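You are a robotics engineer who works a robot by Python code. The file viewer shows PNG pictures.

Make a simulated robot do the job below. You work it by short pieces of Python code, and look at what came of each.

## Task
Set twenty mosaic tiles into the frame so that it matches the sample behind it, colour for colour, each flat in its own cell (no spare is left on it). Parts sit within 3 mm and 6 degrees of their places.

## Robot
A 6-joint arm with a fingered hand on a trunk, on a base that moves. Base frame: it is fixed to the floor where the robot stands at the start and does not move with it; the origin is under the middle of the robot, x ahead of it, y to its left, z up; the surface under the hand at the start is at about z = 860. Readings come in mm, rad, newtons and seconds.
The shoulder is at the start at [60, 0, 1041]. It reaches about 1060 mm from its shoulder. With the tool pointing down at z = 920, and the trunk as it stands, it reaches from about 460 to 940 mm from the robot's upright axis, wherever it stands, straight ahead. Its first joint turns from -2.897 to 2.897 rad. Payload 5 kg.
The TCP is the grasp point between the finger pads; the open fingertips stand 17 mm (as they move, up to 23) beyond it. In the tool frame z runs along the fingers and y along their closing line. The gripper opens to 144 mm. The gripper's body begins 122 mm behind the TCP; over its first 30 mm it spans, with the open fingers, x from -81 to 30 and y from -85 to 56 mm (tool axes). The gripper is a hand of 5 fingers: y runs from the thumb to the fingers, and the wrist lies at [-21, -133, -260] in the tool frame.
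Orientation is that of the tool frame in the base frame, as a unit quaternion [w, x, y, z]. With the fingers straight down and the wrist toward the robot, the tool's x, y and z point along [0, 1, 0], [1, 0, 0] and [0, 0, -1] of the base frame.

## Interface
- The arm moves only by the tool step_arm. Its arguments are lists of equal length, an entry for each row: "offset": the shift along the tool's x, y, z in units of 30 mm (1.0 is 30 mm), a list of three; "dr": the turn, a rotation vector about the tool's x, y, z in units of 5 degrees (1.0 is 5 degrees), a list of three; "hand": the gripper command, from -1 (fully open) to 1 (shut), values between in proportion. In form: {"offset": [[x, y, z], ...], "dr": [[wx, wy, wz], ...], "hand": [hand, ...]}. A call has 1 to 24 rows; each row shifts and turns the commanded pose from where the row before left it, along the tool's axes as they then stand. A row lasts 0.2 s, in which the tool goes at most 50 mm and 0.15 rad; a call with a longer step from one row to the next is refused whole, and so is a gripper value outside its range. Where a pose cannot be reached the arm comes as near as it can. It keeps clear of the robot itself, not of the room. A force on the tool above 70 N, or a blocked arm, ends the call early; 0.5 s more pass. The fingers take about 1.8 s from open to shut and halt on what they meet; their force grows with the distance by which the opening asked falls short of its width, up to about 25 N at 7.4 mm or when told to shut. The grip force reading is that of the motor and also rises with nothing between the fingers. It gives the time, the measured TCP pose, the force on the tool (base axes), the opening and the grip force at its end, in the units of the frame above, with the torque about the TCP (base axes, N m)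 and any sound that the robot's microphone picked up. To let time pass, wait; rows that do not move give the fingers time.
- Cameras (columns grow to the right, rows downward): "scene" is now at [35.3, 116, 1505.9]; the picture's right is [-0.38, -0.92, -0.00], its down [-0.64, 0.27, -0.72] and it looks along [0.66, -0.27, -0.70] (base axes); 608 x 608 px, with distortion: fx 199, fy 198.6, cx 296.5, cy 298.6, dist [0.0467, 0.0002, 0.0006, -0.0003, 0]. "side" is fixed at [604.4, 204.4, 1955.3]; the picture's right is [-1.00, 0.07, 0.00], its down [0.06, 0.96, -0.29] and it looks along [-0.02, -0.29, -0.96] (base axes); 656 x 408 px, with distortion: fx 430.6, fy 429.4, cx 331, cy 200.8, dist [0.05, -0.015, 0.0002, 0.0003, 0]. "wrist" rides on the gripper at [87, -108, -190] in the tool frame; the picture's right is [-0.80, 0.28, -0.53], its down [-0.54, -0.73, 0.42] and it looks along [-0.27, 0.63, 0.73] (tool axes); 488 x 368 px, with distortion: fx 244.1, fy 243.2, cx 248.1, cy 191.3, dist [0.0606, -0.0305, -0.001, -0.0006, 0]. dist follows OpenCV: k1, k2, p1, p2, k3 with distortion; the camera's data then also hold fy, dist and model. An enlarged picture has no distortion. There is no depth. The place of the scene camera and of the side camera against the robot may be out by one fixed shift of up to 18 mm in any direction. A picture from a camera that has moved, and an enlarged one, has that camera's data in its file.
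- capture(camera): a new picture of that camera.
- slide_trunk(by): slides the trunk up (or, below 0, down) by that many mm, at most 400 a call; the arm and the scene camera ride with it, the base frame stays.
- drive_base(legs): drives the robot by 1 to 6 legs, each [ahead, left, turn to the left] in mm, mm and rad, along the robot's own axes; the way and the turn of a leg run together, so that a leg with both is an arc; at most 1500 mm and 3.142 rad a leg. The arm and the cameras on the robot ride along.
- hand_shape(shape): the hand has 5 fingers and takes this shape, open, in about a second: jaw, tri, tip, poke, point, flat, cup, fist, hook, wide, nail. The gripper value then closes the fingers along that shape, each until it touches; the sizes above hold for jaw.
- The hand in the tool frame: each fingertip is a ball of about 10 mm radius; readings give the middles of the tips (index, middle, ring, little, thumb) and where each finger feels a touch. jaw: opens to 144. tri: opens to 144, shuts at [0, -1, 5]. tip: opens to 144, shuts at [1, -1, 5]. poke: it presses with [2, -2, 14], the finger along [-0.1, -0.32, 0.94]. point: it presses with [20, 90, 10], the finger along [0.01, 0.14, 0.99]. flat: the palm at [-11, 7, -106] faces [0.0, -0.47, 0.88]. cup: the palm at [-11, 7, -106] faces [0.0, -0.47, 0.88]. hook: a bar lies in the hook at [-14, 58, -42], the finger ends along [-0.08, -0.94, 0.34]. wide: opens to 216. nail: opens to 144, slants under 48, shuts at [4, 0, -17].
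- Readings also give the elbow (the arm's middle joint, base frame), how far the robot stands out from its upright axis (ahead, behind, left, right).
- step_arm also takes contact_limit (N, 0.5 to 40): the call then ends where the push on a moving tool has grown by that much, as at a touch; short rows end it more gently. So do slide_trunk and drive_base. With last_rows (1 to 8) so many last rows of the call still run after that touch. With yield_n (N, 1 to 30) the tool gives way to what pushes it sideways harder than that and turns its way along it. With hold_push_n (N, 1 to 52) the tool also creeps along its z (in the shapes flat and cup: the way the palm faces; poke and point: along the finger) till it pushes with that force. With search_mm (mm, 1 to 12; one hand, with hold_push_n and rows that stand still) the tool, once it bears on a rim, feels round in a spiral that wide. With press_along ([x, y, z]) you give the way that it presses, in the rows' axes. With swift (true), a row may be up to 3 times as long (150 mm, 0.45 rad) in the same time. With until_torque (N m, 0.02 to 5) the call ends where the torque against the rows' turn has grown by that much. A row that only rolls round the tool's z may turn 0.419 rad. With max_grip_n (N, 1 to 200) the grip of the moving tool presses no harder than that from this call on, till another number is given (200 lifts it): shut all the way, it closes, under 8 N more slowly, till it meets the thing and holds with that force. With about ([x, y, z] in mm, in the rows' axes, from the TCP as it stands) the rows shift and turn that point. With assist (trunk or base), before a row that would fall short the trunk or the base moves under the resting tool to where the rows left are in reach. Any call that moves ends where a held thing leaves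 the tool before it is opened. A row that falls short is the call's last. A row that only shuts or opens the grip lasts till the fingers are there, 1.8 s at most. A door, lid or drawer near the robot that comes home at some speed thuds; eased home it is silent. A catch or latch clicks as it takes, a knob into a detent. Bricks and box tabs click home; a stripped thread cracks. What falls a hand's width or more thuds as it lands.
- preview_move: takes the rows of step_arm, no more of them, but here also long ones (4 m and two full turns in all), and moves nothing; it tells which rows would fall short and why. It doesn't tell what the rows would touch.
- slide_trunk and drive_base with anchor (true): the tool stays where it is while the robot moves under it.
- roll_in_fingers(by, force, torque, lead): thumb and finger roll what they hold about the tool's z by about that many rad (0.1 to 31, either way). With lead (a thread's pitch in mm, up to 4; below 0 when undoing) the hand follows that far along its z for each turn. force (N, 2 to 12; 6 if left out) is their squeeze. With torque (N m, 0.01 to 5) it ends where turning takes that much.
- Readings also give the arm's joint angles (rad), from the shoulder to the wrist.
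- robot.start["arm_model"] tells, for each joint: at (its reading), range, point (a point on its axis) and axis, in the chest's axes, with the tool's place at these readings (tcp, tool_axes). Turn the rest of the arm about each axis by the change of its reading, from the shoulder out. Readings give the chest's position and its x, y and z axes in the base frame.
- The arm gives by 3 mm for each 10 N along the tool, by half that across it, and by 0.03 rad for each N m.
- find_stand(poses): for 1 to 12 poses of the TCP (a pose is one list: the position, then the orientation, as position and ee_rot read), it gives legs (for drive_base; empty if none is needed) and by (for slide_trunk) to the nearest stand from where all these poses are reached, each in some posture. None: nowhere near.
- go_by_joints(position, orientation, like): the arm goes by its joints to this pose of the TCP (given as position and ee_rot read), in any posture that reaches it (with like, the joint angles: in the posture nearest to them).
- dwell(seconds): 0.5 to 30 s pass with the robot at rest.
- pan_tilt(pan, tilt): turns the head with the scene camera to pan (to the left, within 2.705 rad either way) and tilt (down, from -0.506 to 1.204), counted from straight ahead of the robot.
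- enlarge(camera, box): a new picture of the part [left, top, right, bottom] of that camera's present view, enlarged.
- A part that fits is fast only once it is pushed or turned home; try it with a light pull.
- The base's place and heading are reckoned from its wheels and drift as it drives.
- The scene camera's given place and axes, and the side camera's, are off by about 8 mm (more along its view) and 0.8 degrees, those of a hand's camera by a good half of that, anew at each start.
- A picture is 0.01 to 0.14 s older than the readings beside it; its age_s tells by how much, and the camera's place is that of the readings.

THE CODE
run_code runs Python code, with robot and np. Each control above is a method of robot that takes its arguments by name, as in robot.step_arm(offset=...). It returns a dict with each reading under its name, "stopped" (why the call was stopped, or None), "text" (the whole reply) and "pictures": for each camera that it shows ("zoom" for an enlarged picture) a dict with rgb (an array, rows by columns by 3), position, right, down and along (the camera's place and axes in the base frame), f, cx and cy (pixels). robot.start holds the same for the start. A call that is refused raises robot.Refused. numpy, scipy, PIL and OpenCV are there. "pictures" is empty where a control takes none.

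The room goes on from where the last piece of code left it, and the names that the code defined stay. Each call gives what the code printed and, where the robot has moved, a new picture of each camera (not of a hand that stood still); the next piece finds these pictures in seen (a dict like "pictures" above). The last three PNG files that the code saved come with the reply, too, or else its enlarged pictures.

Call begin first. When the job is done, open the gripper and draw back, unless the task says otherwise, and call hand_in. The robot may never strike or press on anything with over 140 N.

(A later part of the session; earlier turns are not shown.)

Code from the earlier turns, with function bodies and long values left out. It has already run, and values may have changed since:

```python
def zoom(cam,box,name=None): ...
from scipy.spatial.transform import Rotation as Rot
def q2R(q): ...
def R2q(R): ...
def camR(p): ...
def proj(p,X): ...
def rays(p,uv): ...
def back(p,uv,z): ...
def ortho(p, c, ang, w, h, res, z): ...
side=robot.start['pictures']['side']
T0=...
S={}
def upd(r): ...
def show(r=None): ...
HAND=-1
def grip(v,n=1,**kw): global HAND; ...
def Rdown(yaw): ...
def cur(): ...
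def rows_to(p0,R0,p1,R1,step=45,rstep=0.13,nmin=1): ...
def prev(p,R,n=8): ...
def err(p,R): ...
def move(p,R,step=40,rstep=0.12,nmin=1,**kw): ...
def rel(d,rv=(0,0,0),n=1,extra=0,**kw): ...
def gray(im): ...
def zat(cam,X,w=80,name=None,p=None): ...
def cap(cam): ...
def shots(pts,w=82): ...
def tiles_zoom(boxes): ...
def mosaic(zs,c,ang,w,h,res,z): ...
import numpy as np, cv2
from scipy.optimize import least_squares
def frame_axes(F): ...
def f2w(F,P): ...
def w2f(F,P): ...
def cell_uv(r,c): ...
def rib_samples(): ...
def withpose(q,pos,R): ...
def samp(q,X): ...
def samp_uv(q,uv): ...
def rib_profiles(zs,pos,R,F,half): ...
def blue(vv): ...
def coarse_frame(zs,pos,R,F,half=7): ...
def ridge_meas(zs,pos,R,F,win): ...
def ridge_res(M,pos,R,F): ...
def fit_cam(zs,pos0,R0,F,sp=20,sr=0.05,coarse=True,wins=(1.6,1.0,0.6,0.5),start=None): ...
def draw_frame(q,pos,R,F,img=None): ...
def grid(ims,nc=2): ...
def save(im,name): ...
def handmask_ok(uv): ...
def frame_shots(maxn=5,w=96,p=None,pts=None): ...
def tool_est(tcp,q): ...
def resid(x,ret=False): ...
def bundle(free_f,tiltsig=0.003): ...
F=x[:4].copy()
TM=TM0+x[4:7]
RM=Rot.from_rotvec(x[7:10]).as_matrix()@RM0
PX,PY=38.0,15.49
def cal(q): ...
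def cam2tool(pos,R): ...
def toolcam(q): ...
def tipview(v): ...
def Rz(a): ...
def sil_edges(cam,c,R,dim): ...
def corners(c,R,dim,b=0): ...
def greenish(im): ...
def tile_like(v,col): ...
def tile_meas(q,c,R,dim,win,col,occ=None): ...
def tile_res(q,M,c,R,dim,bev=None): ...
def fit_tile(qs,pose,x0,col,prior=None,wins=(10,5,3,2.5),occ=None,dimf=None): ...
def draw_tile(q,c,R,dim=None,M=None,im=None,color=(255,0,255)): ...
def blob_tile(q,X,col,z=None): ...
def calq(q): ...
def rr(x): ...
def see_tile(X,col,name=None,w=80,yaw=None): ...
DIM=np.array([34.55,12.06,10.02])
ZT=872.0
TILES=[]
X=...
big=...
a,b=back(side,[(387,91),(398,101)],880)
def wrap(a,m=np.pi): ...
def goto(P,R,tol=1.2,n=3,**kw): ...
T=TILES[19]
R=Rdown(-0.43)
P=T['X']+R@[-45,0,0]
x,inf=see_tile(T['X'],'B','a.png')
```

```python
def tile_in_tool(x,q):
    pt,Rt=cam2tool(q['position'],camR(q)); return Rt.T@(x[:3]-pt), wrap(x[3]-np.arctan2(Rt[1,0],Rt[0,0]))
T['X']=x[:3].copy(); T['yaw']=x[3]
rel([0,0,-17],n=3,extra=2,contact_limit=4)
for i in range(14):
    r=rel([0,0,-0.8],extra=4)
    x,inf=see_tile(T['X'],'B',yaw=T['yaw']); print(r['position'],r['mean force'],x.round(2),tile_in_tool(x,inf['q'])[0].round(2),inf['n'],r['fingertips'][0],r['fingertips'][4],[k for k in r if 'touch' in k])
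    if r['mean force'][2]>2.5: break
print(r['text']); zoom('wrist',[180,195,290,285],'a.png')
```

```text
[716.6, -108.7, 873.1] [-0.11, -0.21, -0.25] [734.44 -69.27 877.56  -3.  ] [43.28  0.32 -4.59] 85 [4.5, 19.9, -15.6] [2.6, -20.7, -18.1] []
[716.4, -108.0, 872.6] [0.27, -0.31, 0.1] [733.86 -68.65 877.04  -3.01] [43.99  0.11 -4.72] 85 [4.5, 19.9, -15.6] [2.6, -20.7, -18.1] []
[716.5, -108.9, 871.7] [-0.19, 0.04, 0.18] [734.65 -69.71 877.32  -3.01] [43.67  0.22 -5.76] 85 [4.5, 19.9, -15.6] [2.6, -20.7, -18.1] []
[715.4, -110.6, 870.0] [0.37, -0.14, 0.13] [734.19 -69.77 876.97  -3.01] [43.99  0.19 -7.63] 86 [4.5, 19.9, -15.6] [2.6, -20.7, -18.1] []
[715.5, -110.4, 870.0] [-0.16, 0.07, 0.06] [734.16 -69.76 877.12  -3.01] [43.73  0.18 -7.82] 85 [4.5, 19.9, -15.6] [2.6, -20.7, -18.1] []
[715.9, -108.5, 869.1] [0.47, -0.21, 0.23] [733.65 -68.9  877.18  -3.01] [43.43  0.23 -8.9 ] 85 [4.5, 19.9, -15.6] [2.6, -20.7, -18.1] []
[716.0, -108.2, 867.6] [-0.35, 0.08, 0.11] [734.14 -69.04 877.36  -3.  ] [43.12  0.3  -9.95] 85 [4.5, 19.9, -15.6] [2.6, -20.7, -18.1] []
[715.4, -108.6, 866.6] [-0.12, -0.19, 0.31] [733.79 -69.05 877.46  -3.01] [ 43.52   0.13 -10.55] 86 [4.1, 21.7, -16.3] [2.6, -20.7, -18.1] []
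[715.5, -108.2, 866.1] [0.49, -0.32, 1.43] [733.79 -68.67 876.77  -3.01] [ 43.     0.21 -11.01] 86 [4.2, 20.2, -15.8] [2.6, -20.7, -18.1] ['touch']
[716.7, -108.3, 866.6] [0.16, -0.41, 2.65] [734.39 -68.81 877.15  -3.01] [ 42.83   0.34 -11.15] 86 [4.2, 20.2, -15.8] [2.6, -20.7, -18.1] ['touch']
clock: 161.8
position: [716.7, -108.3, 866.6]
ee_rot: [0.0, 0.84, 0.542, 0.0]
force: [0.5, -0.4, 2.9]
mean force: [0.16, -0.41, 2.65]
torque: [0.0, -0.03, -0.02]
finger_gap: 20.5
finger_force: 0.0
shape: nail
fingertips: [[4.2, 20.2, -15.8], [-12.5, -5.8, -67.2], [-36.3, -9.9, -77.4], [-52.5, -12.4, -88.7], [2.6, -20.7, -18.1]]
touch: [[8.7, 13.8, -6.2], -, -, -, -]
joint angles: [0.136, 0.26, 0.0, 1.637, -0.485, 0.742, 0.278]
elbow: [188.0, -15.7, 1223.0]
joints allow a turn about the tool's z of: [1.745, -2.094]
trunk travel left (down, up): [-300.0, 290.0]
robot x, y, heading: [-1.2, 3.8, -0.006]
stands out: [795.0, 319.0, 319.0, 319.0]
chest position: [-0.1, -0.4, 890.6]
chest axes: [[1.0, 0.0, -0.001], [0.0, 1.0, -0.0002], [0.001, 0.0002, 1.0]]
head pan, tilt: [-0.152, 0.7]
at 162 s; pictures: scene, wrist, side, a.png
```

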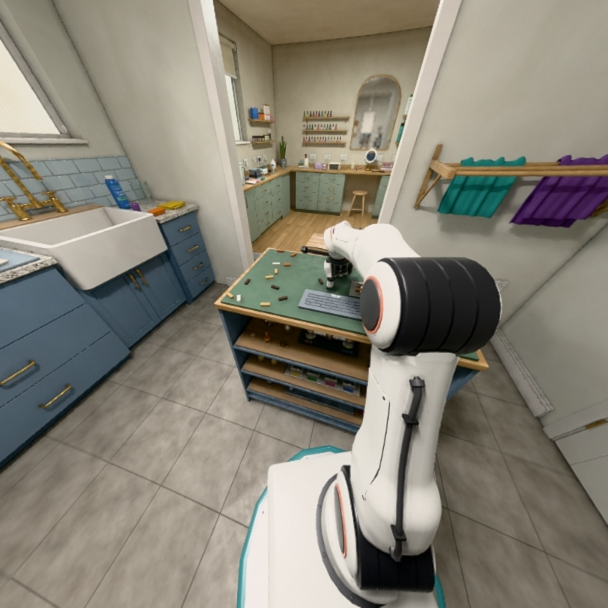

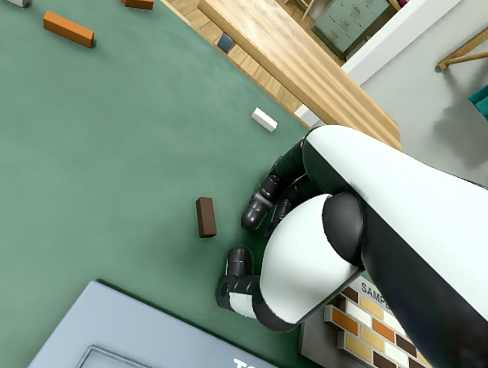

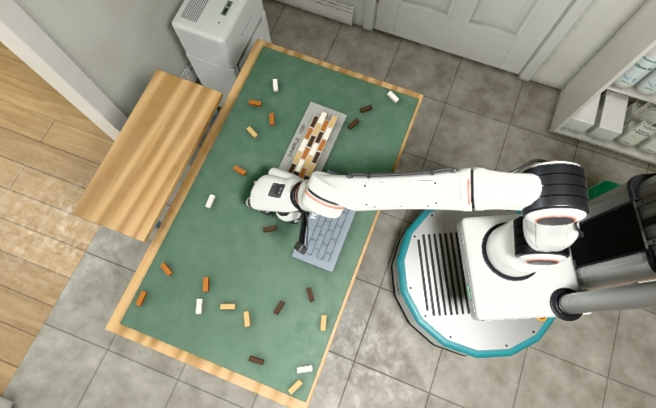

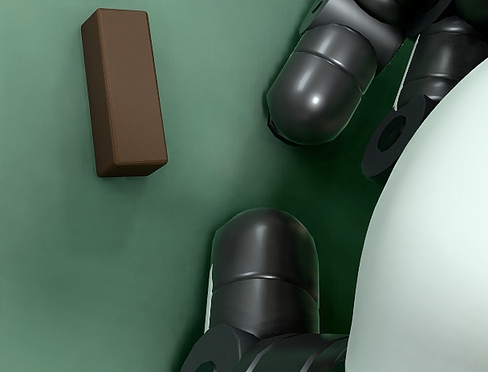

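```python
lib3=r'''
def finger_occ(q):
    qt=toolcam(q); segs=[]
    for k,r,d in ((0,9.7,[-2,25,-10]),(4,11.,[0,-30,-8])):
        a=np.array(S['fingertips'][k],float); P=a+np.linspace(0,1,8)[:,None]*np.array(d); uv=proj(qt,P); rad=(r+1.6)*q['f']/((P-TM)@RM[:,2]); segs.append(np.c_[uv,rad])
    C=np.vstack(segs)
    return lambda u:bool((np.hypot(C[:,0]-u[0],C[:,1]-u[1])<C[:,2]).any())
def ztool(Xt,w=80):
    uv=proj(toolcam(robot.start['pictures']['wrist']),Xt)[0]; h=w*368/488
    return zoom('wrist',[round(uv[0]-w/2),round(uv[1]-h/2),round(uv[0]+w/2),round(uv[1]+h/2)])
def see_tile(X,col,name=None,w=80,yaw=None,zs=3):
    pt,Rt=cur(); q=calq(ztool(Rt.T@(X-pt),w))
    if yaw is None: b,cst=blob_tile(q,X,col); b=np.r_[b[:2],ZT+DIM[2]/2,b[2]]
    else: b=np.r_[X,yaw]
    x,inf=fit_tile([q],lambda x:(x[:3],Rz(x[3])),b,col,prior=lambda x:[(x[2]-b[2])/zs],occ=finger_occ,wins=(12,8,5,3,2.5))
    inf['q']=q; inf['im']=draw_tile(q,x[:3],Rz(x[3]),None,inf['Ms'][0])
    if name: save(inf['im'],name)
    return x,inf
GP=np.array([3.6,-0.4,-3.1])
def pick_align(T,hy,log=True):
    # hand already near; returns with the open pinch round the tile's top
    R=Rdown(hy); goto(T['X']-R@(GP+[32,0,17]),R)
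    x,inf=see_tile(T['X'],T['col'],w=90); T['X']=x[:3].copy(); T['yaw']=x[3]; c,a=tile_in_tool(x,inf['q'])
    if log: print('  seen',x.round(2),c.round(2),round(np.degrees(a),1),inf['n'],round(inf['rms'],3))
    assert inf['n']>40 and inf['rms']<0.08
    Rt=cur()[1]; R1=Rz(a)@Rt; rv=Rot.from_matrix(Rdown(np.arctan2(R1[1,1],R1[0,1]))@Rt.T).as_rotvec(); R1=Rot.from_rotvec(rv).as_matrix()@Rt
    rel(Rt@c-R1@(GP+[0,0,17]),rv,n=2)
    rel([0,0,-13],n=2,extra=1)
    for it in range(7):
        x,inf=see_tile(T['X'],T['col'],yaw=T['yaw'],zs=1.0); c,a=tile_in_tool(x,inf['q']); d=c-GP
        if log: print('  off',d.round(2),round(np.degrees(a),1),inf['n'],round(inf['rms'],3),inf['sd'].round(2)[:3],S['force'])
        assert inf['n']>20 and np.abs(d).max()<8
        if abs(d[0])<1.2 and abs(d[1])<0.5 and abs(d[2])<0.35 and abs(a)<0.03: break
        rel(cur()[1]@d,[0,0,a if abs(a)>0.015 else 0],extra=2)
    return c,inf
'''
exec(lib3)
rel([0,0,25],n=2)
hy=wrap(T['yaw']-np.pi/2); print(hy)
```

```text
-1.4346578851300302
at 163 s; pictures: scene, wrist, side
```

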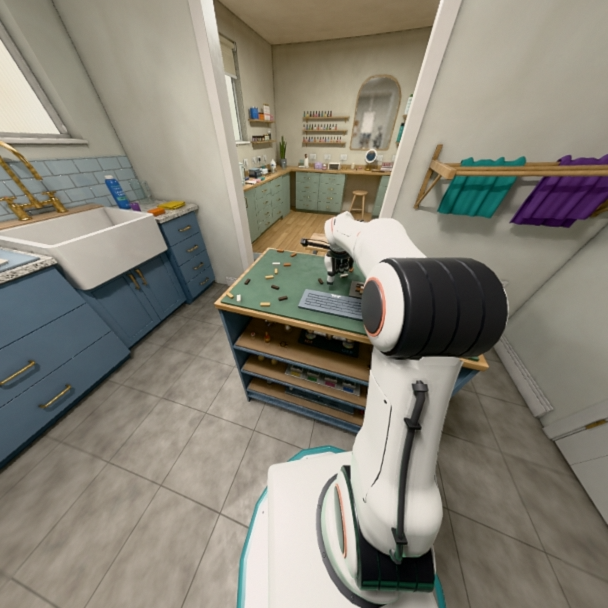

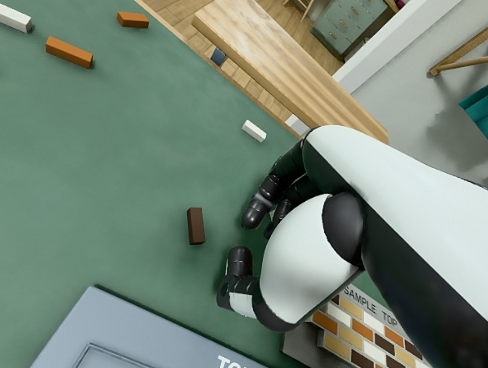

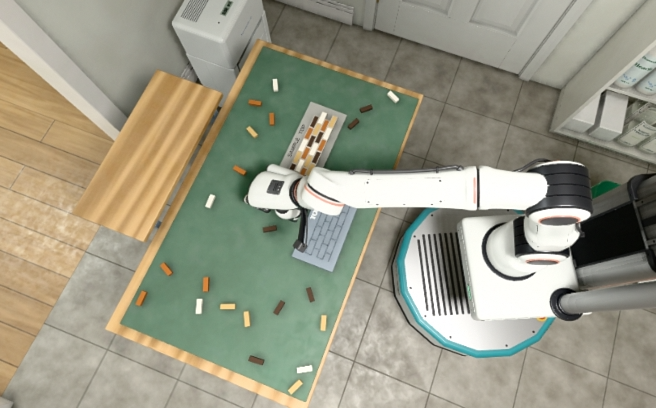

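```python
move([700,-80,950],Rdown(-0.2))
for i,T in enumerate(TILES):
    az=np.arctan2(T['X'][1],T['X'][0]); h=az+wrap(T['yaw']-np.pi/2-az); res=[]
    for hy in (h,h-np.sign(h-az)*np.pi):
        if abs(hy-az)>2.1: continue
        R=Rdown(hy); tx=prev(T['X']-R@GP,R,12)['text']; res.append((round(hy,2),round(hy-az,2),'ok' if 'every row' in tx else tx[:140]))
    print(i,T['col'],T['X'][:2].round(),res)
```

```text
0 W [ 707. -485.] [(np.float64(0.01), np.float64(0.61), 'ok')]
1 W [ 380. -427.] [(np.float64(0.69), np.float64(1.53), 'ok'), (np.float64(-2.46), np.float64(-1.61), 'ok')]
2 W [ 763. -183.] [(np.float64(0.17), np.float64(0.4), 'ok')]
3 W [ 886. -153.] [(np.float64(-0.37), np.float64(-0.2), 'ok')]
4 W [908. 112.] [(np.float64(-0.05), np.float64(-0.17), 'ok')]
5 W [661. 271.] [(np.float64(1.61), np.float64(1.22), 'ok'), (np.float64(-1.54), np.float64(-1.93), 'ok')]
6 O [ 766. -432.] [(np.float64(-1.82), np.float64(-1.31), 'would fall short: row 11, 12 (row 11: the arm is stretched; short by 16.0 mm and 0.07 rad; no clear posture reaches the last pose from here;'), (np.float64(1.32), np.float64(1.83), 'would fall short: row 8, 9, 10, 11, 12 (row 8: the arm is stretched; short by 20.0 mm and 0.087 rad; no clear posture reaches the last pose ')]
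7 O [ 720. -380.] [(np.float64(-0.02), np.float64(0.47), 'ok')]
8 O [ 810. -234.] [(np.float64(1.03), np.float64(1.31), 'would fall short: row 10, 11, 12 (row 10: the arm is stretched; short by 6.0 mm and 0.035 rad; no clear posture reaches the last pose from h'), (np.float64(-2.12), np.float64(-1.83), 'would fall short: row 10, 11, 12 (row 10: the arm is stretched; short by 10.0 mm and 0.087 rad; no clear posture reaches the last pose from ')]
9 O [991.  16.] [(np.float64(0.67), np.float64(0.66), 'would fall short: row 8, 9, 10, 11, 12 (row 8: the arm is stretched; short by 5.0 mm and 0.017 rad; no clear posture reaches the last pose f')]
10 O [1047.   83.] [(np.float64(-0.4), np.float64(-0.48), 'would fall short: row 8, 9, 10, 11, 12 (row 8: the arm is stretched; short by 22.0 mm and 0.017 rad; no clear posture reaches the last pose ')]
11 O [893.  60.] [(np.float64(-0.01), np.float64(-0.08), 'ok')]
12 Y [ 775. -344.] [(np.float64(0.69), np.float64(1.1), 'would fall short: row 11, 12 (row 11: the arm is stretched; short by 16.0 mm and 0.052 rad; no clear posture reaches the last pose from here'), (np.float64(-2.45), np.float64(-2.04), 'would fall short: row 9, 10, 11, 12 (row 9: the arm is stretched; short by 6.0 mm and 0.035 rad; no clear posture reaches the last pose from')]
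13 Y [839. 117.] [(np.float64(1.53), np.float64(1.39), 'would fall short: row 10, 11, 12 (row 10: the arm is stretched; short by 10.0 mm and 0.07 rad; no clear posture reaches the last pose from h'), (np.float64(-1.61), np.float64(-1.75), 'would fall short: row 10, 11, 12 (row 10: the arm is stretched; short by 10.0 mm and 0.052 rad; no clear posture reaches the last pose from ')]
14 Y [794. 149.] [(np.float64(0.09), np.float64(-0.1), 'ok')]
15 Y [611. 171.] [(np.float64(-0.12), np.float64(-0.39), 'ok')]
16 Y [684. 306.] [(np.float64(-0.9), np.float64(-1.32), 'ok'), (np.float64(2.24), np.float64(1.82), 'would fall short: row 12 (row 12: the arm is stretched; short by 33.0 mm and 0.209 rad; the last pose is in reach with the trunk moved by 15')]
17 B [ 458. -394.] [(np.float64(-1.2), np.float64(-0.49), 'ok')]
18 B [ 497. -350.] [(np.float64(-0.85), np.float64(-0.24), 'ok')]
19 B [734. -69.] [(np.float64(-1.43), np.float64(-1.34), 'ok'), (np.float64(1.71), np.float64(1.8), 'would fall short: row 12 (row 12: the arm is stretched; short by 6.0 mm and 0.105 rad; the last pose is in reach with the trunk moved by 50.')]
20 B [639. 103.] [(np.float64(0.25), np.float64(0.09), 'ok')]
21 B [717. 129.] [(np.float64(-0.62), np.float64(-0.8), 'ok')]
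22 B [773. 244.] [(np.float64(1.25), np.float64(0.94), 'ok')]
at 163 s; pictures: scene, wrist, side
```

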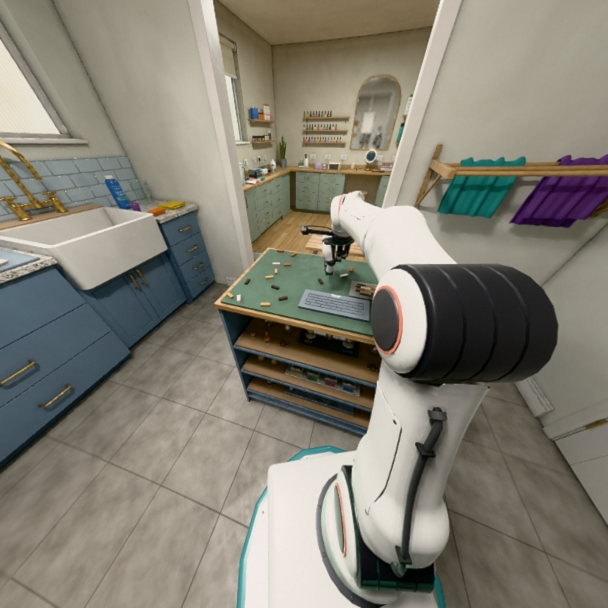

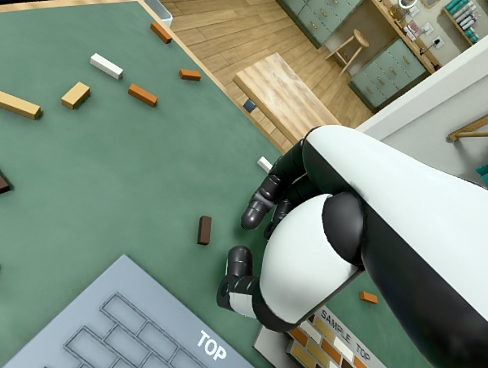

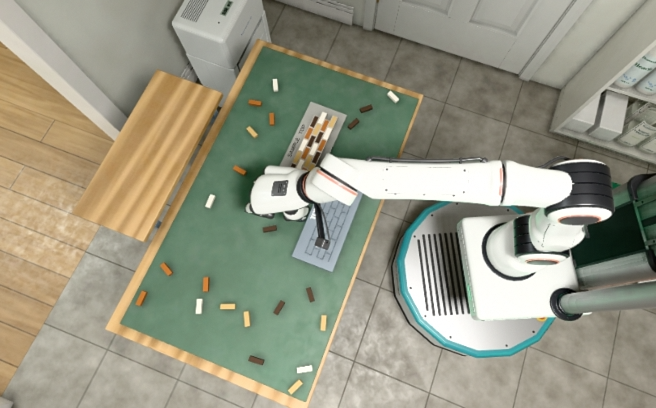

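```python
T=TILES[19]; hy=wrap(T['yaw']-np.pi/2); R=Rdown(hy)
move(T['X']-R@(GP+[32,0,60]),R)
c,inf=pick_align(T,hy); save(inf['im'],'a.png'); show()
```

```text
seen [734.57 -68.84 878.35  -3.  ] [35.34 -0.39 13.18] 0.1 71 0.025
  off [1.31 0.36 4.98] 0.0 55 0.02 [0.08 0.18 0.29] [-1.0, 0.1, -0.7]
  off [-0.97 -0.38 -0.48] 0.2 57 0.02 [0.08 0.15 0.24] [-0.6, -0.6, -0.5]
  off [ 0.31 -0.61  0.77] 0.2 56 0.015 [0.08 0.16 0.25] [-0.5, 0.0, -0.5]
  off [-0.69 -0.29 -0.31] 0.2 57 0.018 [0.08 0.15 0.24] [-0.4, 0.0, -0.3]
{'stopped': None, 'position': [730.7, -69.2, 874.1], 'ee_rot': [0.002, 0.998, 0.069, 0.0], 'force': [-0.4, 0.0, -0.3], 'finger_gap': 20.6, 'finger_force': 0.0} tips [4.2, 20.2, -15.8] [2.6, -20.7, -18.1]
at 171 s; pictures: scene, wrist, side, a.png
```

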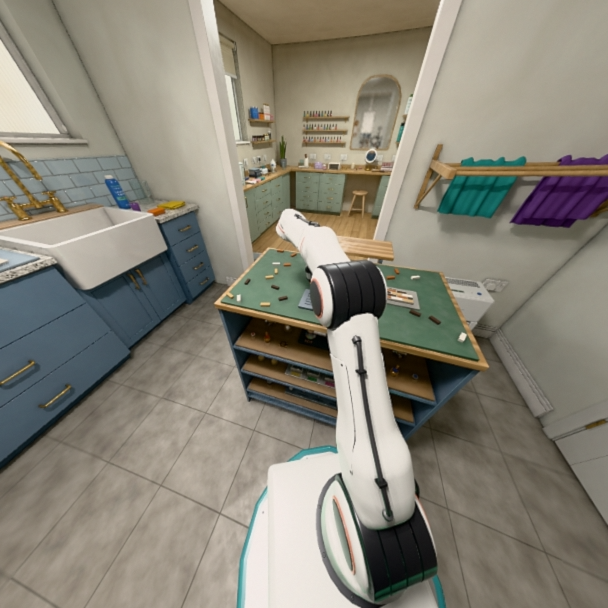

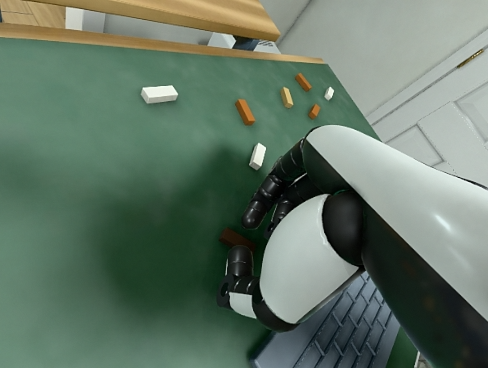

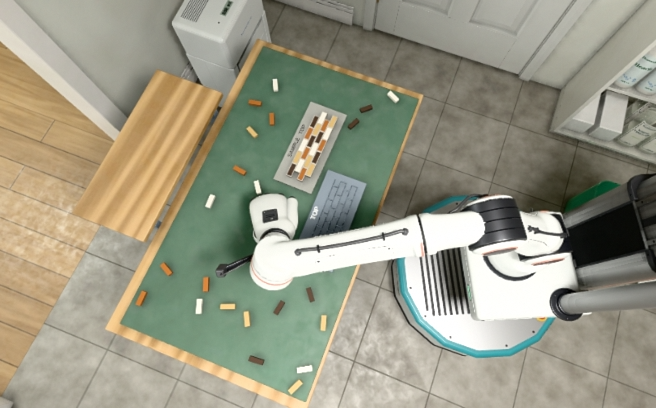

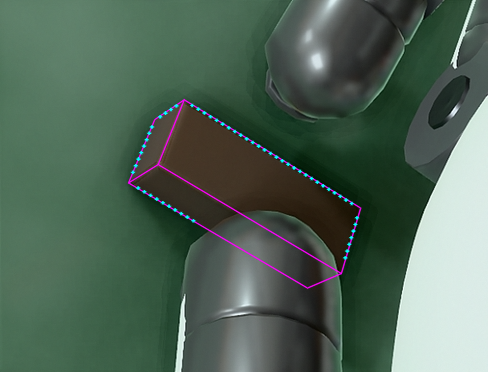

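```python
def see_held(col,x0=None,name=None,w=70,rs=0.06):
    q=toolcam(ztool(GP,w)); x0=np.r_[GP,0,0,0] if x0 is None else np.array(x0)
    pose=lambda x:(x[:3],Rot.from_rotvec(x[3:]).as_matrix())
    x,inf=fit_tile([q],pose,x0,col,prior=lambda x:np.r_[(x[:3]-x0[:3])/2,(x[3:]-x0[3:])/rs],occ=finger_occ,wins=(14,9,5,3,2.5))
    inf['im']=draw_tile(q,*pose(x),None,inf['Ms'][0]); inf['q']=q
    if name: save(inf['im'],name)
    return x,inf
def ph(x,inf): print('  held',x[:3].round(2),np.degrees(x[3:]).round(1),inf['n'],inf['tot'],round(inf['rms'],3),'sd',inf['sd'][:3].round(2),np.degrees(inf['sd'][3:]).round(1),'gap',S['finger_gap'],S['finger_force'])
r=grip(1.0,3,max_grip_n=5); print(r['text'])
x,inf=see_held('B'); ph(x,inf); im1=inf['im']
r=rel([0,0,5],n=2,extra=3); x,inf=see_held('B',x); ph(x,inf); print(r.get('touch'),r['fingertips'][0],r['fingertips'][4])
save(grid([im1,inf['im']]),'a.png')
```

```text
clock: 172.6
position: [730.7, -69.3, 874.1]
ee_rot: [0.002, 0.998, 0.069, 0.0]
force: [-0.3, 0.5, 0.5]
mean force: [-0.05, -0.15, 0.3]
torque: [0.0, 0.02, 0.0]
finger_gap: 5.8
finger_force: 5.3
shape: nail
fingertips: [[5.1, 12.0, -15.4], [-12.2, -6.4, -79.0], [-35.1, -9.5, -88.6], [-52.2, -8.8, -96.8], [3.5, -15.5, -18.7]]
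touch: [[-1.3, 5.2, -7.0], -, -, -, [-1.9, -7.0, -7.2]]
joint angles: [-0.094, 0.564, 0.0, 1.183, -1.169, 1.684, 1.136]
elbow: [284.1, 21.6, 1168.0]
joints allow a turn about the tool's z of: [0.524, -2.967]
trunk travel left (down, up): [-300.0, 290.0]
robot x, y, heading: [-1.2, 3.8, -0.006]
stands out: [818.0, 319.0, 319.0, 319.0]
chest position: [0.3, -0.1, 890.5]
chest axes: [[1.0, 0.0, -0.0015], [0.0, 1.0, -0.0005], [0.0015, 0.0005, 1.0]]
head pan, tilt: [-0.152, 0.7]
  held [ 3.21 -1.21 -3.84] [-3.1 -1.5 -2.1] 42 42 0.012 sd [0.19 0.28 0.51] [1.  0.9 0.5] gap 5.8 5.3
  held [ 3.24 -1.26 -3.87] [-3.5 -1.  -2.3] 42 42 0.012 sd [0.19 0.29 0.52] [1.  0.9 0.5] gap 5.8 4.5
[[-0.9, 5.1, -7.1], None, None, None, [-1.3, -7.2, -6.8]] [5.1, 12.0, -15.4] [3.5, -15.5, -18.7]
at 174 s; pictures: scene, wrist, side, a.png
```

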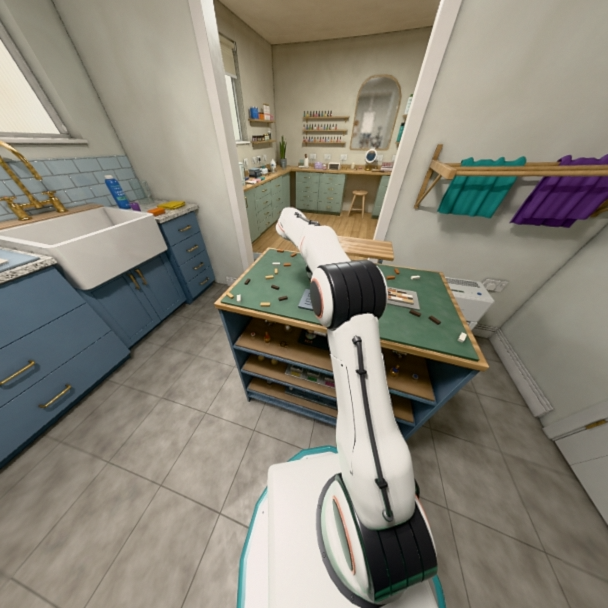

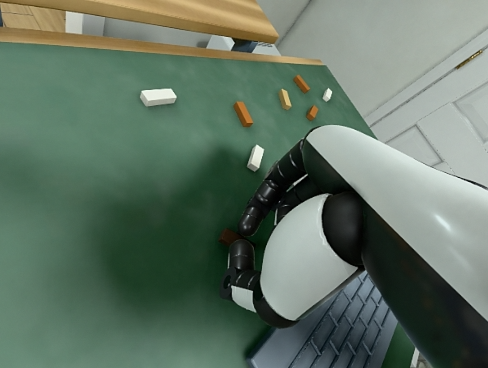

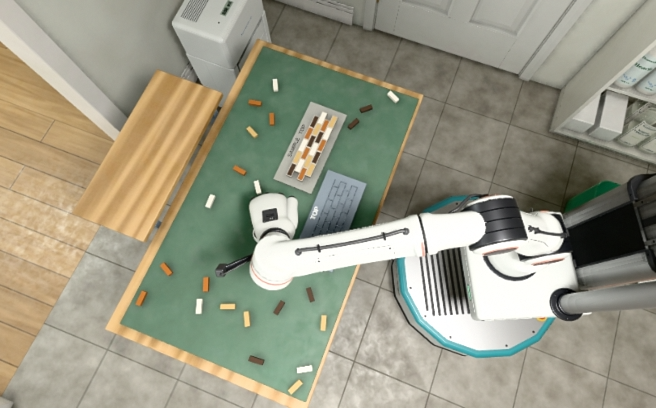

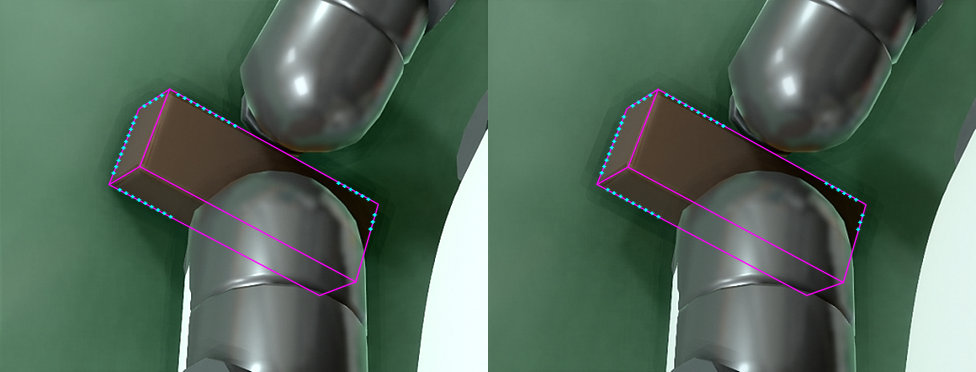

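```python
lib4=r'''
SAMPLE=['BYWOB','WOBYW','OYWBO','YBOWY']
PLACED={}
def free_ribs():
    Sm=rib_samples(); keep=[]
    for u,v,a in Sm:
        hid=False
        for (r,c) in PLACED:
            d=np.array([u,v])-cell_uv(r,c)
            if -PX/2+2<d[0]<PX/2+6 and -PY/2+2<d[1]<PY/2+6: hid=True
        if not hid: keep.append((u,v,a))
    return np.array(keep)
def fake_wrist():
    pt,Rt=cur(); return withpose(robot.start['pictures']['wrist'],pt+Rt@TM,Rt@RM)
def see_cam(maxn=3,extra=()):
    _,zs=frame_shots(maxn,p=fake_wrist(),pts=free_ribs()); zs=zs+[dict(e) for e in extra]; p0,R0=cal(zs[0])
    pos,R,inf=fit_cam(zs,p0,R0,F,sp=1.5,sr=0.003,coarse=False,wins=(2.0,1.2,0.6,0.5)); inf['zs']=zs; inf['d']=pos-p0
    return pos,R,inf
def see_place(col,xh,maxn=3,remeasure=True):
    if remeasure: xh,hi=see_held(col,xh)
    else: hi=None
    pos,Rc,inf=see_cam(maxn,extra=[hi['q']] if hi else []); pt,Rt=cam2tool(pos,Rc)
    c=w2f(F,pt+Rt@xh[:3])[0]; Rtile=frame_axes(F).T@Rt@Rot.from_rotvec(xh[3:]).as_matrix()
    rv=Rot.from_matrix(np.diag([-1,1,-1.])@Rtile.T).as_rotvec()     # turn needed, frame axes
    return c,rv,xh,hi,inf,(pos,Rc)
def place_pose(rc,xh,h):
    A=frame_axes(F); R=A@np.diag([-1,1,-1.])@Rot.from_rotvec(xh[3:]).as_matrix().T
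    return f2w(F,np.r_[cell_uv(*rc),h+DIM[2]/2])[0]-R@xh[:3],R
def servo(rc,col,xh,h,tol=(0.3,0.25,0.4),n=8,rtol=(0.02,0.02,0.008),remeasure=True):
    # h: height of the tile's underside over the ridges
    for it in range(n):
        c,rv,xh,hi,inf,cam=see_place(col,xh,remeasure=remeasure); d=np.r_[cell_uv(*rc),h+DIM[2]/2]-c
        print('  need',d.round(2),np.degrees(rv).round(1),'ribs',inf['n'],inf['nu'],round(inf['rms'],3),inf['d'].round(1),'held',xh[:3].round(2),np.degrees(xh[3:]).round(1),hi and hi['n'],S.get('mean force'))
        assert inf['n']>25 and inf['rms']<0.09 and np.abs(d).max()<16
        if (np.abs(d)<tol).all() and (np.abs(rv)<rtol).all(): return True,xh,hi,inf,cam,d
        if it==n-1: break
        A=frame_axes(F); rv=np.where(np.abs(rv)>np.array(rtol)*0.6,rv,0); off=cur()[1]@xh[:3]
        rel(A@d-np.cross(A@rv,off),A@rv,extra=3)
    return False,xh,hi,inf,cam,d
'''
exec(lib4)
xh=x.copy()
rel([0,0,55],n=4)
P,R=place_pose((0,4),xh,8)
move(P+[0,0,35],R,step=30,rstep=0.1); goto(P,R,step=15); grip(HAND,2)
ok,xh,hi,inf,cam,d=servo((0,4),'B',xh,6,tol=(0.5,0.5,0.8))
save(grid([draw_frame(q,*cam,F) for q in inf['zs'][:-1]]+[draw_frame(hi['q'],*cam,F,hi['im'])]),'a.png')
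```

```text
need [ 0.56  0.22 -2.53] [2.4 1.9 1. ] ribs 110 35 0.038 [0.6 0.3 0.8] held [ 2.95 -0.81 -3.01] [-1.4 -2.9 -1.1] 41 [0.39, -0.15, -0.25]
  need [ 0.19 -0.46 -0.57] [0.7 0.7 0. ] ribs 116 39 0.046 [ 0.3 -0.6  0.3] held [ 2.85 -0.71 -2.78] [-1.  -3.4 -1. ] 41 [0.25, -0.14, -0.33]
at 181 s; pictures: scene, wrist, side, a.png
```

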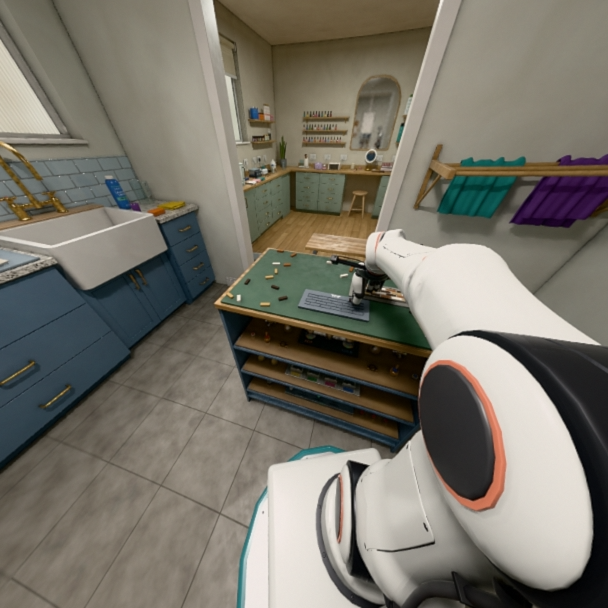

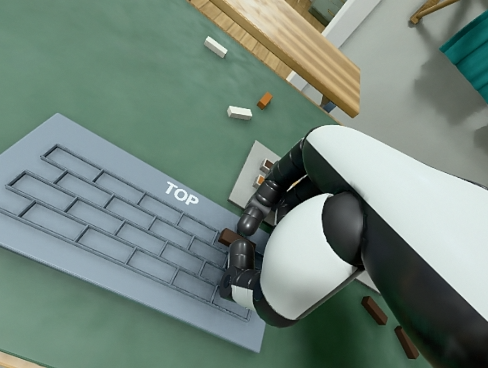

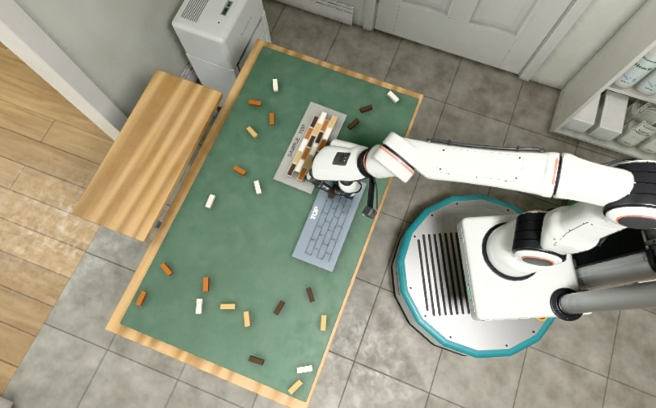

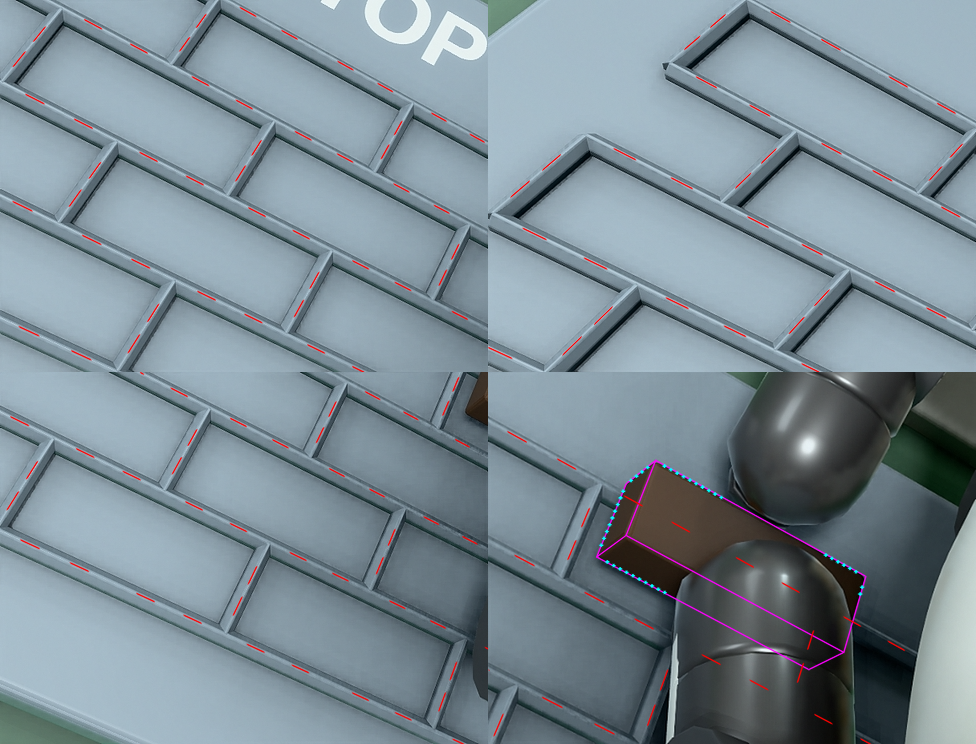

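```python
ok,xh,hi,inf,cam,d=servo((0,4),'B',xh,1.0,tol=(0.3,0.3,0.6))
for i in range(8):
    r=rel([0,0,-0.8],extra=4)
    c,rv,xh,hi,inf,cam=see_place('B',xh,2); print((c-np.r_[cell_uv(0,4),DIM[2]/2]).round(2),np.degrees(rv).round(1),xh[:3].round(2),np.degrees(xh[3:]).round(1),r['mean force'],r['touch'][0],r['touch'][4])
    if r['mean force'][2]>0.9: break
save(grid([draw_frame(hi['q'],*cam,F,hi['im']),hi['q']['rgb']]),'a.png')
```

```text
need [ 0.18 -0.48 -5.54] [0.8 0.8 0. ] ribs 116 39 0.046 [ 0.3 -0.6  0.3] held [ 2.84 -0.7  -2.76] [-0.9 -3.5 -1. ] 42 [0.25, -0.14, -0.33]
  need [-0.53  0.06 -0.74] [-0.5  0.   0. ] ribs 109 37 0.046 [0.3 0.4 1.8] held [ 2.82 -0.68 -2.73] [-0.9 -3.6 -1. ] 43 [0.1, 0.02, 0.15]
  need [-0.25 -0.43  0.91] [-0.4  0.1 -0. ] ribs 115 39 0.048 [-0.2  0.5  0.6] held [ 2.82 -0.68 -2.72] [-0.9 -3.7 -1. ] 43 [0.28, -0.11, 0.02]
  need [ 0.07 -0.25 -0.08] [-0.4  0.  -0. ] ribs 118 39 0.047 [0.5 0.2 1.2] held [ 2.83 -0.7  -2.75] [-0.9 -3.6 -1.1] 43 [0.12, -0.26, 0.23]
[ 0.72  0.55 -0.24] [-0.5  0.1 -0. ] [ 2.81 -0.67 -2.7 ] [-1.  -3.7 -1.1] [0.17, 0.24, -0.19] [-2.2, 4.9, -6.9] [-2.0, -6.8, -6.8]
[ 0.59  0.1  -1.  ] [-1.   0.1 -0.1] [ 2.82 -0.74 -2.7 ] [-1.5 -3.6 -1.2] [0.0, -0.17, -0.06] [-1.9, 4.9, -6.6] [-2.2, -7.4, -5.9]
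[ 0.35  0.14 -1.5 ] [-0.4  1.  -0.1] [ 2.79 -0.91 -2.76] [-0.9 -4.6 -1.2] [-0.99, 0.35, -0.18] [-2.4, 4.9, -8.0] [-2.1, -7.8, -7.1]
[ 0.13  0.41 -2.77] [ 0.4  0.2 -0. ] [ 2.78 -0.89 -2.76] [-0.1 -3.8 -1. ] [-1.33, 0.08, 1.16] [-0.7, 5.0, -7.1] [-1.9, -6.8, -7.1]
at 188 s; pictures: scene, wrist, side, a.png
```

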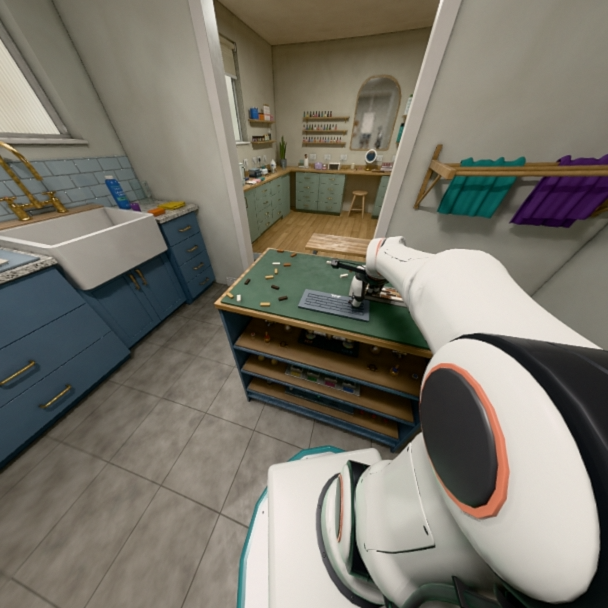

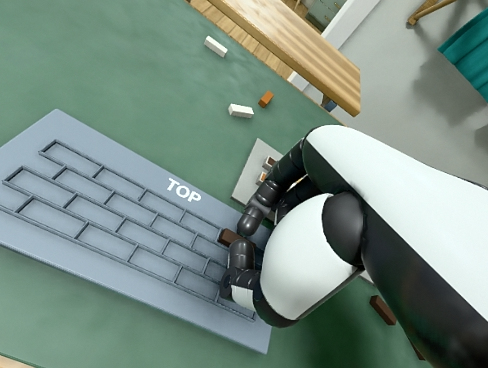

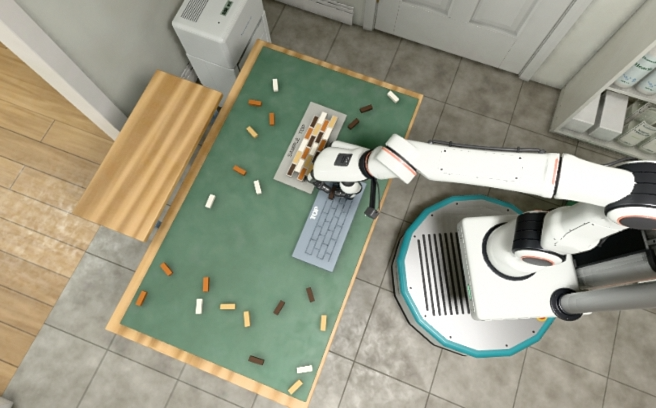

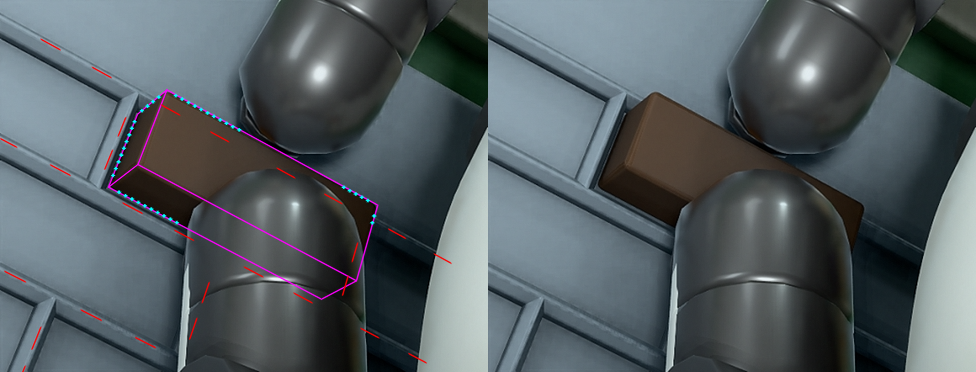

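```python
def check_cell(rc,col,cam=None,name=None,w=70):
    if cam is None: cam=see_cam()[:2]
    A=frame_axes(F); c0=np.r_[cell_uv(*rc),-2.8+DIM[2]/2]; pt,Rt=cam2tool(*cam)
    q=withpose(ztool(Rt.T@(f2w(F,c0)[0]-pt),w),*cam)
    pose=lambda x:(f2w(F,c0+x[:3])[0],A@Rot.from_rotvec(x[3:]).as_matrix())
    x,inf=fit_tile([q],pose,np.zeros(6),col,prior=lambda x:np.r_[x[:3]/1.5,x[3:]/0.06],occ=finger_occ,wins=(8,5,3,2.5))
    inf['im']=draw_tile(q,*pose(x),None,inf['Ms'][0]); inf['q']=q
    print('  cell',rc,col,'off',x[:3].round(2),np.degrees(x[3:]).round(1),inf['n'],inf['tot'],round(inf['rms'],3))
    return x,inf
r=grip(0.82,3); show(); print(r.get('touch'))
rel([0,0,12],n=3); PLACED[(0,4)]='B'; TILES[19]['used']=True
A=frame_axes(F); move(cur()[0]+A@[32,0,3],Rdown(F[2])); grip(0.72,2)
x,inf=check_cell((0,4),'B'); save(grid([inf['im'],inf['q']['rgb']]),'a.png')
```

```text
{'stopped': None, 'position': [567.0, -154.7, 886.2], 'ee_rot': [-0.02, 0.847, 0.531, 0.026], 'force': [-0.1, 0.0, 0.0], 'finger_gap': 12.5, 'finger_force': 0.1} tips [3.4, 16.9, -15.0] [3.2, -18.0, -18.6]
None
  cell (0, 4) B off [ 0.15  0.43 -0.09] [-0.6 -0.1  0. ] 91 91 0.008
at 193 s; pictures: scene, wrist, side, a.png
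```

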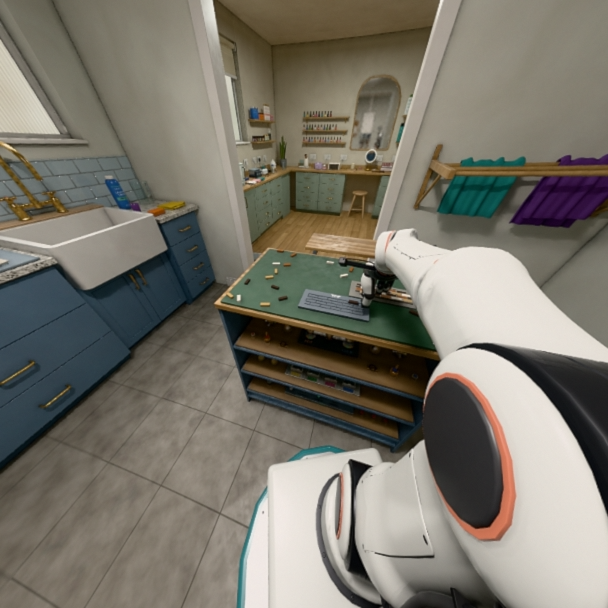

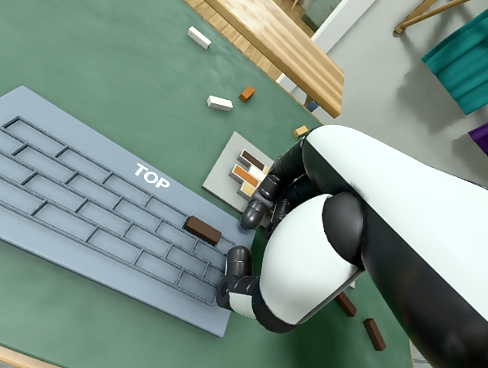

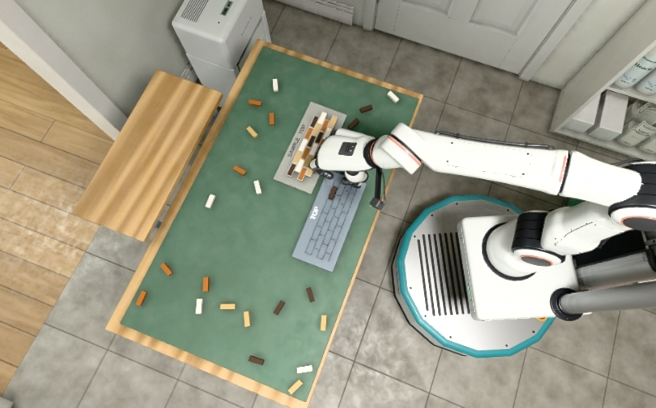

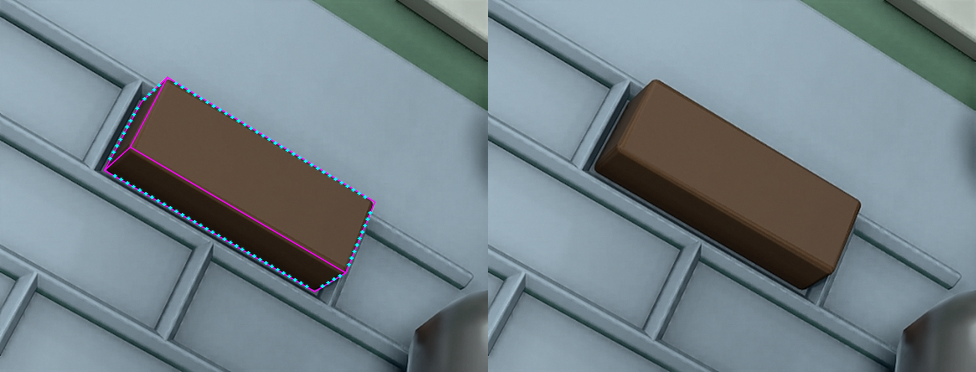

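```python
move([560,-40,1000],Rdown(-0.2)); move([560,120,1000],Rdown(0.1))
q=zoom('side',[255,95,365,200]); o=ortho(q,[626,-285],F[2],280,130,0.3,890)
p=cap('scene'); sc=robot.start['pictures']['scene']
P=back(sc,[(226,405),(300,408),(345,410)],0); print(P.round(), P[:,:2]@[np.cos(F[2]),np.sin(F[2])])
P=back(sc,[(178,333),(270,338),(355,343)],872); print(P.round(), P[:,:2]@[np.cos(F[2]),np.sin(F[2])])
save(o,'a.png'); zoom('scene',[200,300,480,520],'b.png')
```

```text
[[ 680.  378.    0.]
 [ 464.  -87.    0.]
 [ 337. -366.    0.]] [458.47522457 457.52141074 460.00030051]
[[ 639.  358.  872.]
 [ 481.   41.  872.]
 [ 340. -244.  872.]] [429.49886455 418.67082489 410.57123746]
at 195 s; pictures: scene, wrist, side, a.png, b.png
```

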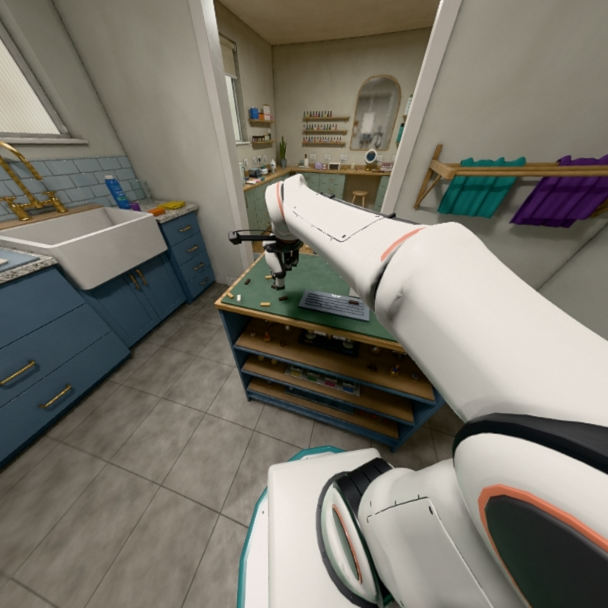

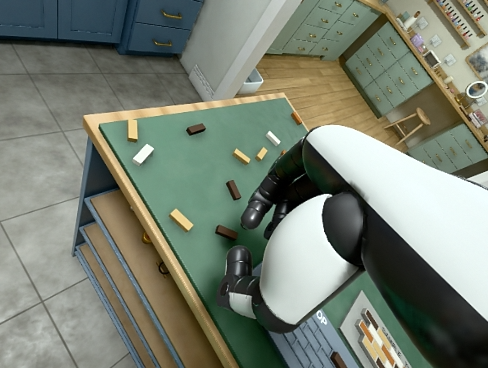

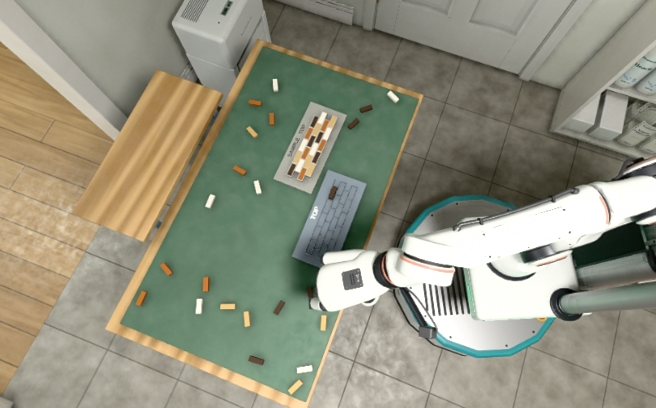

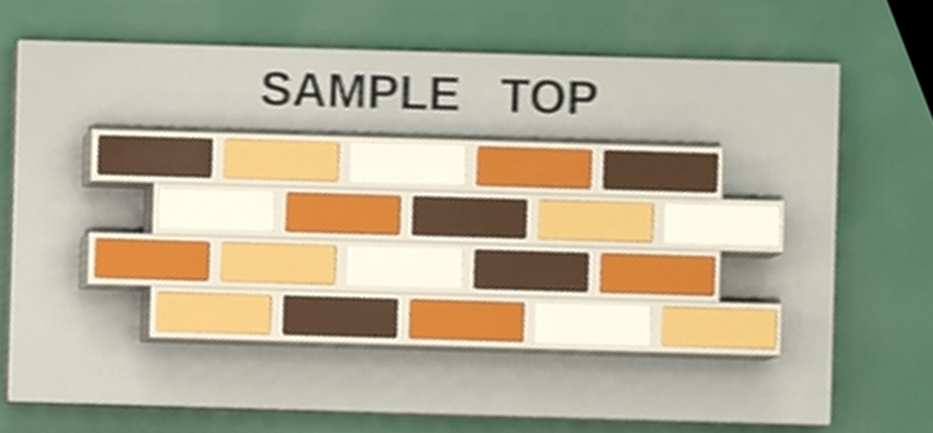

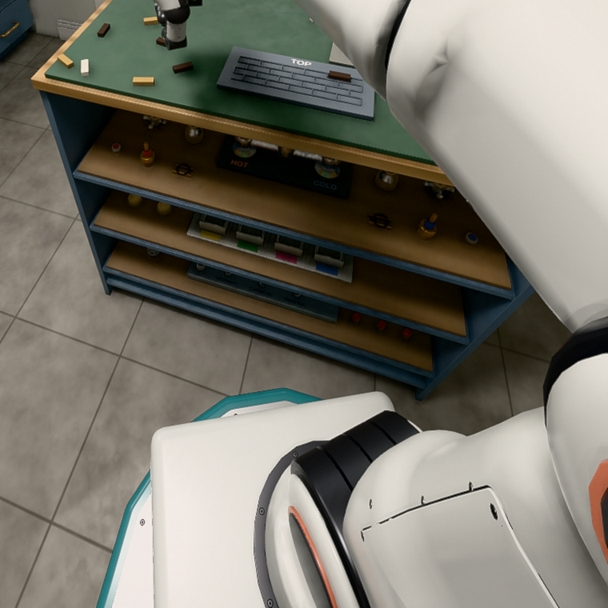

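```python
r=upd(robot.drive_base(legs=[[85,0,0]])); print(r['stopped'],r['robot x, y, heading'],r['position'],r['stands out'])
def relocate(n=4,coarse=True):
    global F
    Fs=[]
    for k in range(n):
        P=f2w(F,[[20+25*(k%2)+10*(k//2),-10*(k//2),45]])[0]; R=Rdown(F[2]); move(P,R); grip(HAND,2)
        _,zs=frame_shots(4,p=fake_wrist(),pts=free_ribs()); p0,R0=cal(zs[0])
        pos,Rc,inf=fit_cam(zs,p0,R0,F,sp=20,sr=0.05,coarse=coarse)
        if inf['n']<60: print('poor',inf['n']); continue
        dR=R0@Rc.T; rv=Rot.from_matrix(dR).as_rotvec(); c=p0+dR@(np.r_[F[:2],F[3]]-pos); Fs.append([c[0],c[1],F[2]+rv[2],c[2]]); print(np.round(Fs[-1],3),rv.round(4),inf['n'],round(inf['rms'],3),S['joint angles'])
    Fn=np.mean(Fs,0)
    for T in TILES:
        T['X']=f2w(Fn,w2f(F,T['X']))[0]; T['yaw']+=Fn[2]-F[2]
    F=Fn; return inf
inf=relocate(); print(F)
```

```text
None [82.6, 0.5, 0.003] [644.2, 122.4, 1002.1] [640.0, 319.0, 319.0, 319.0]
[574.289 -82.26   -0.434 886.983] [ 0.0005 -0.0017 -0.    ] 152 0.037 [0.216, -0.426, 0.0, 2.176, -0.421, 0.892, 0.075]
[575.346 -81.155  -0.435 887.443] [ 0.0008 -0.0013 -0.0014] 207 0.032 [0.29, -0.443, 0.0, 2.19, -0.356, 0.883, -0.028]
[574.667 -82.134  -0.436 887.431] [ 0.0003 -0.001  -0.0023] 157 0.03 [0.244, -0.461, 0.0, 2.204, -0.396, 0.894, 0.031]
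[574.339 -82.856  -0.435 886.967] [ 0.0004 -0.     -0.0014] 160 0.046 [0.284, -0.468, 0.0, 2.21, -0.363, 0.89, -0.023]
[574.66021984 -82.10111825  -0.43528231 887.20618463]
at 203 s; pictures: scene, wrist, side, 584_zoom.png, 585_zoom.png, 586_zoom.png
```

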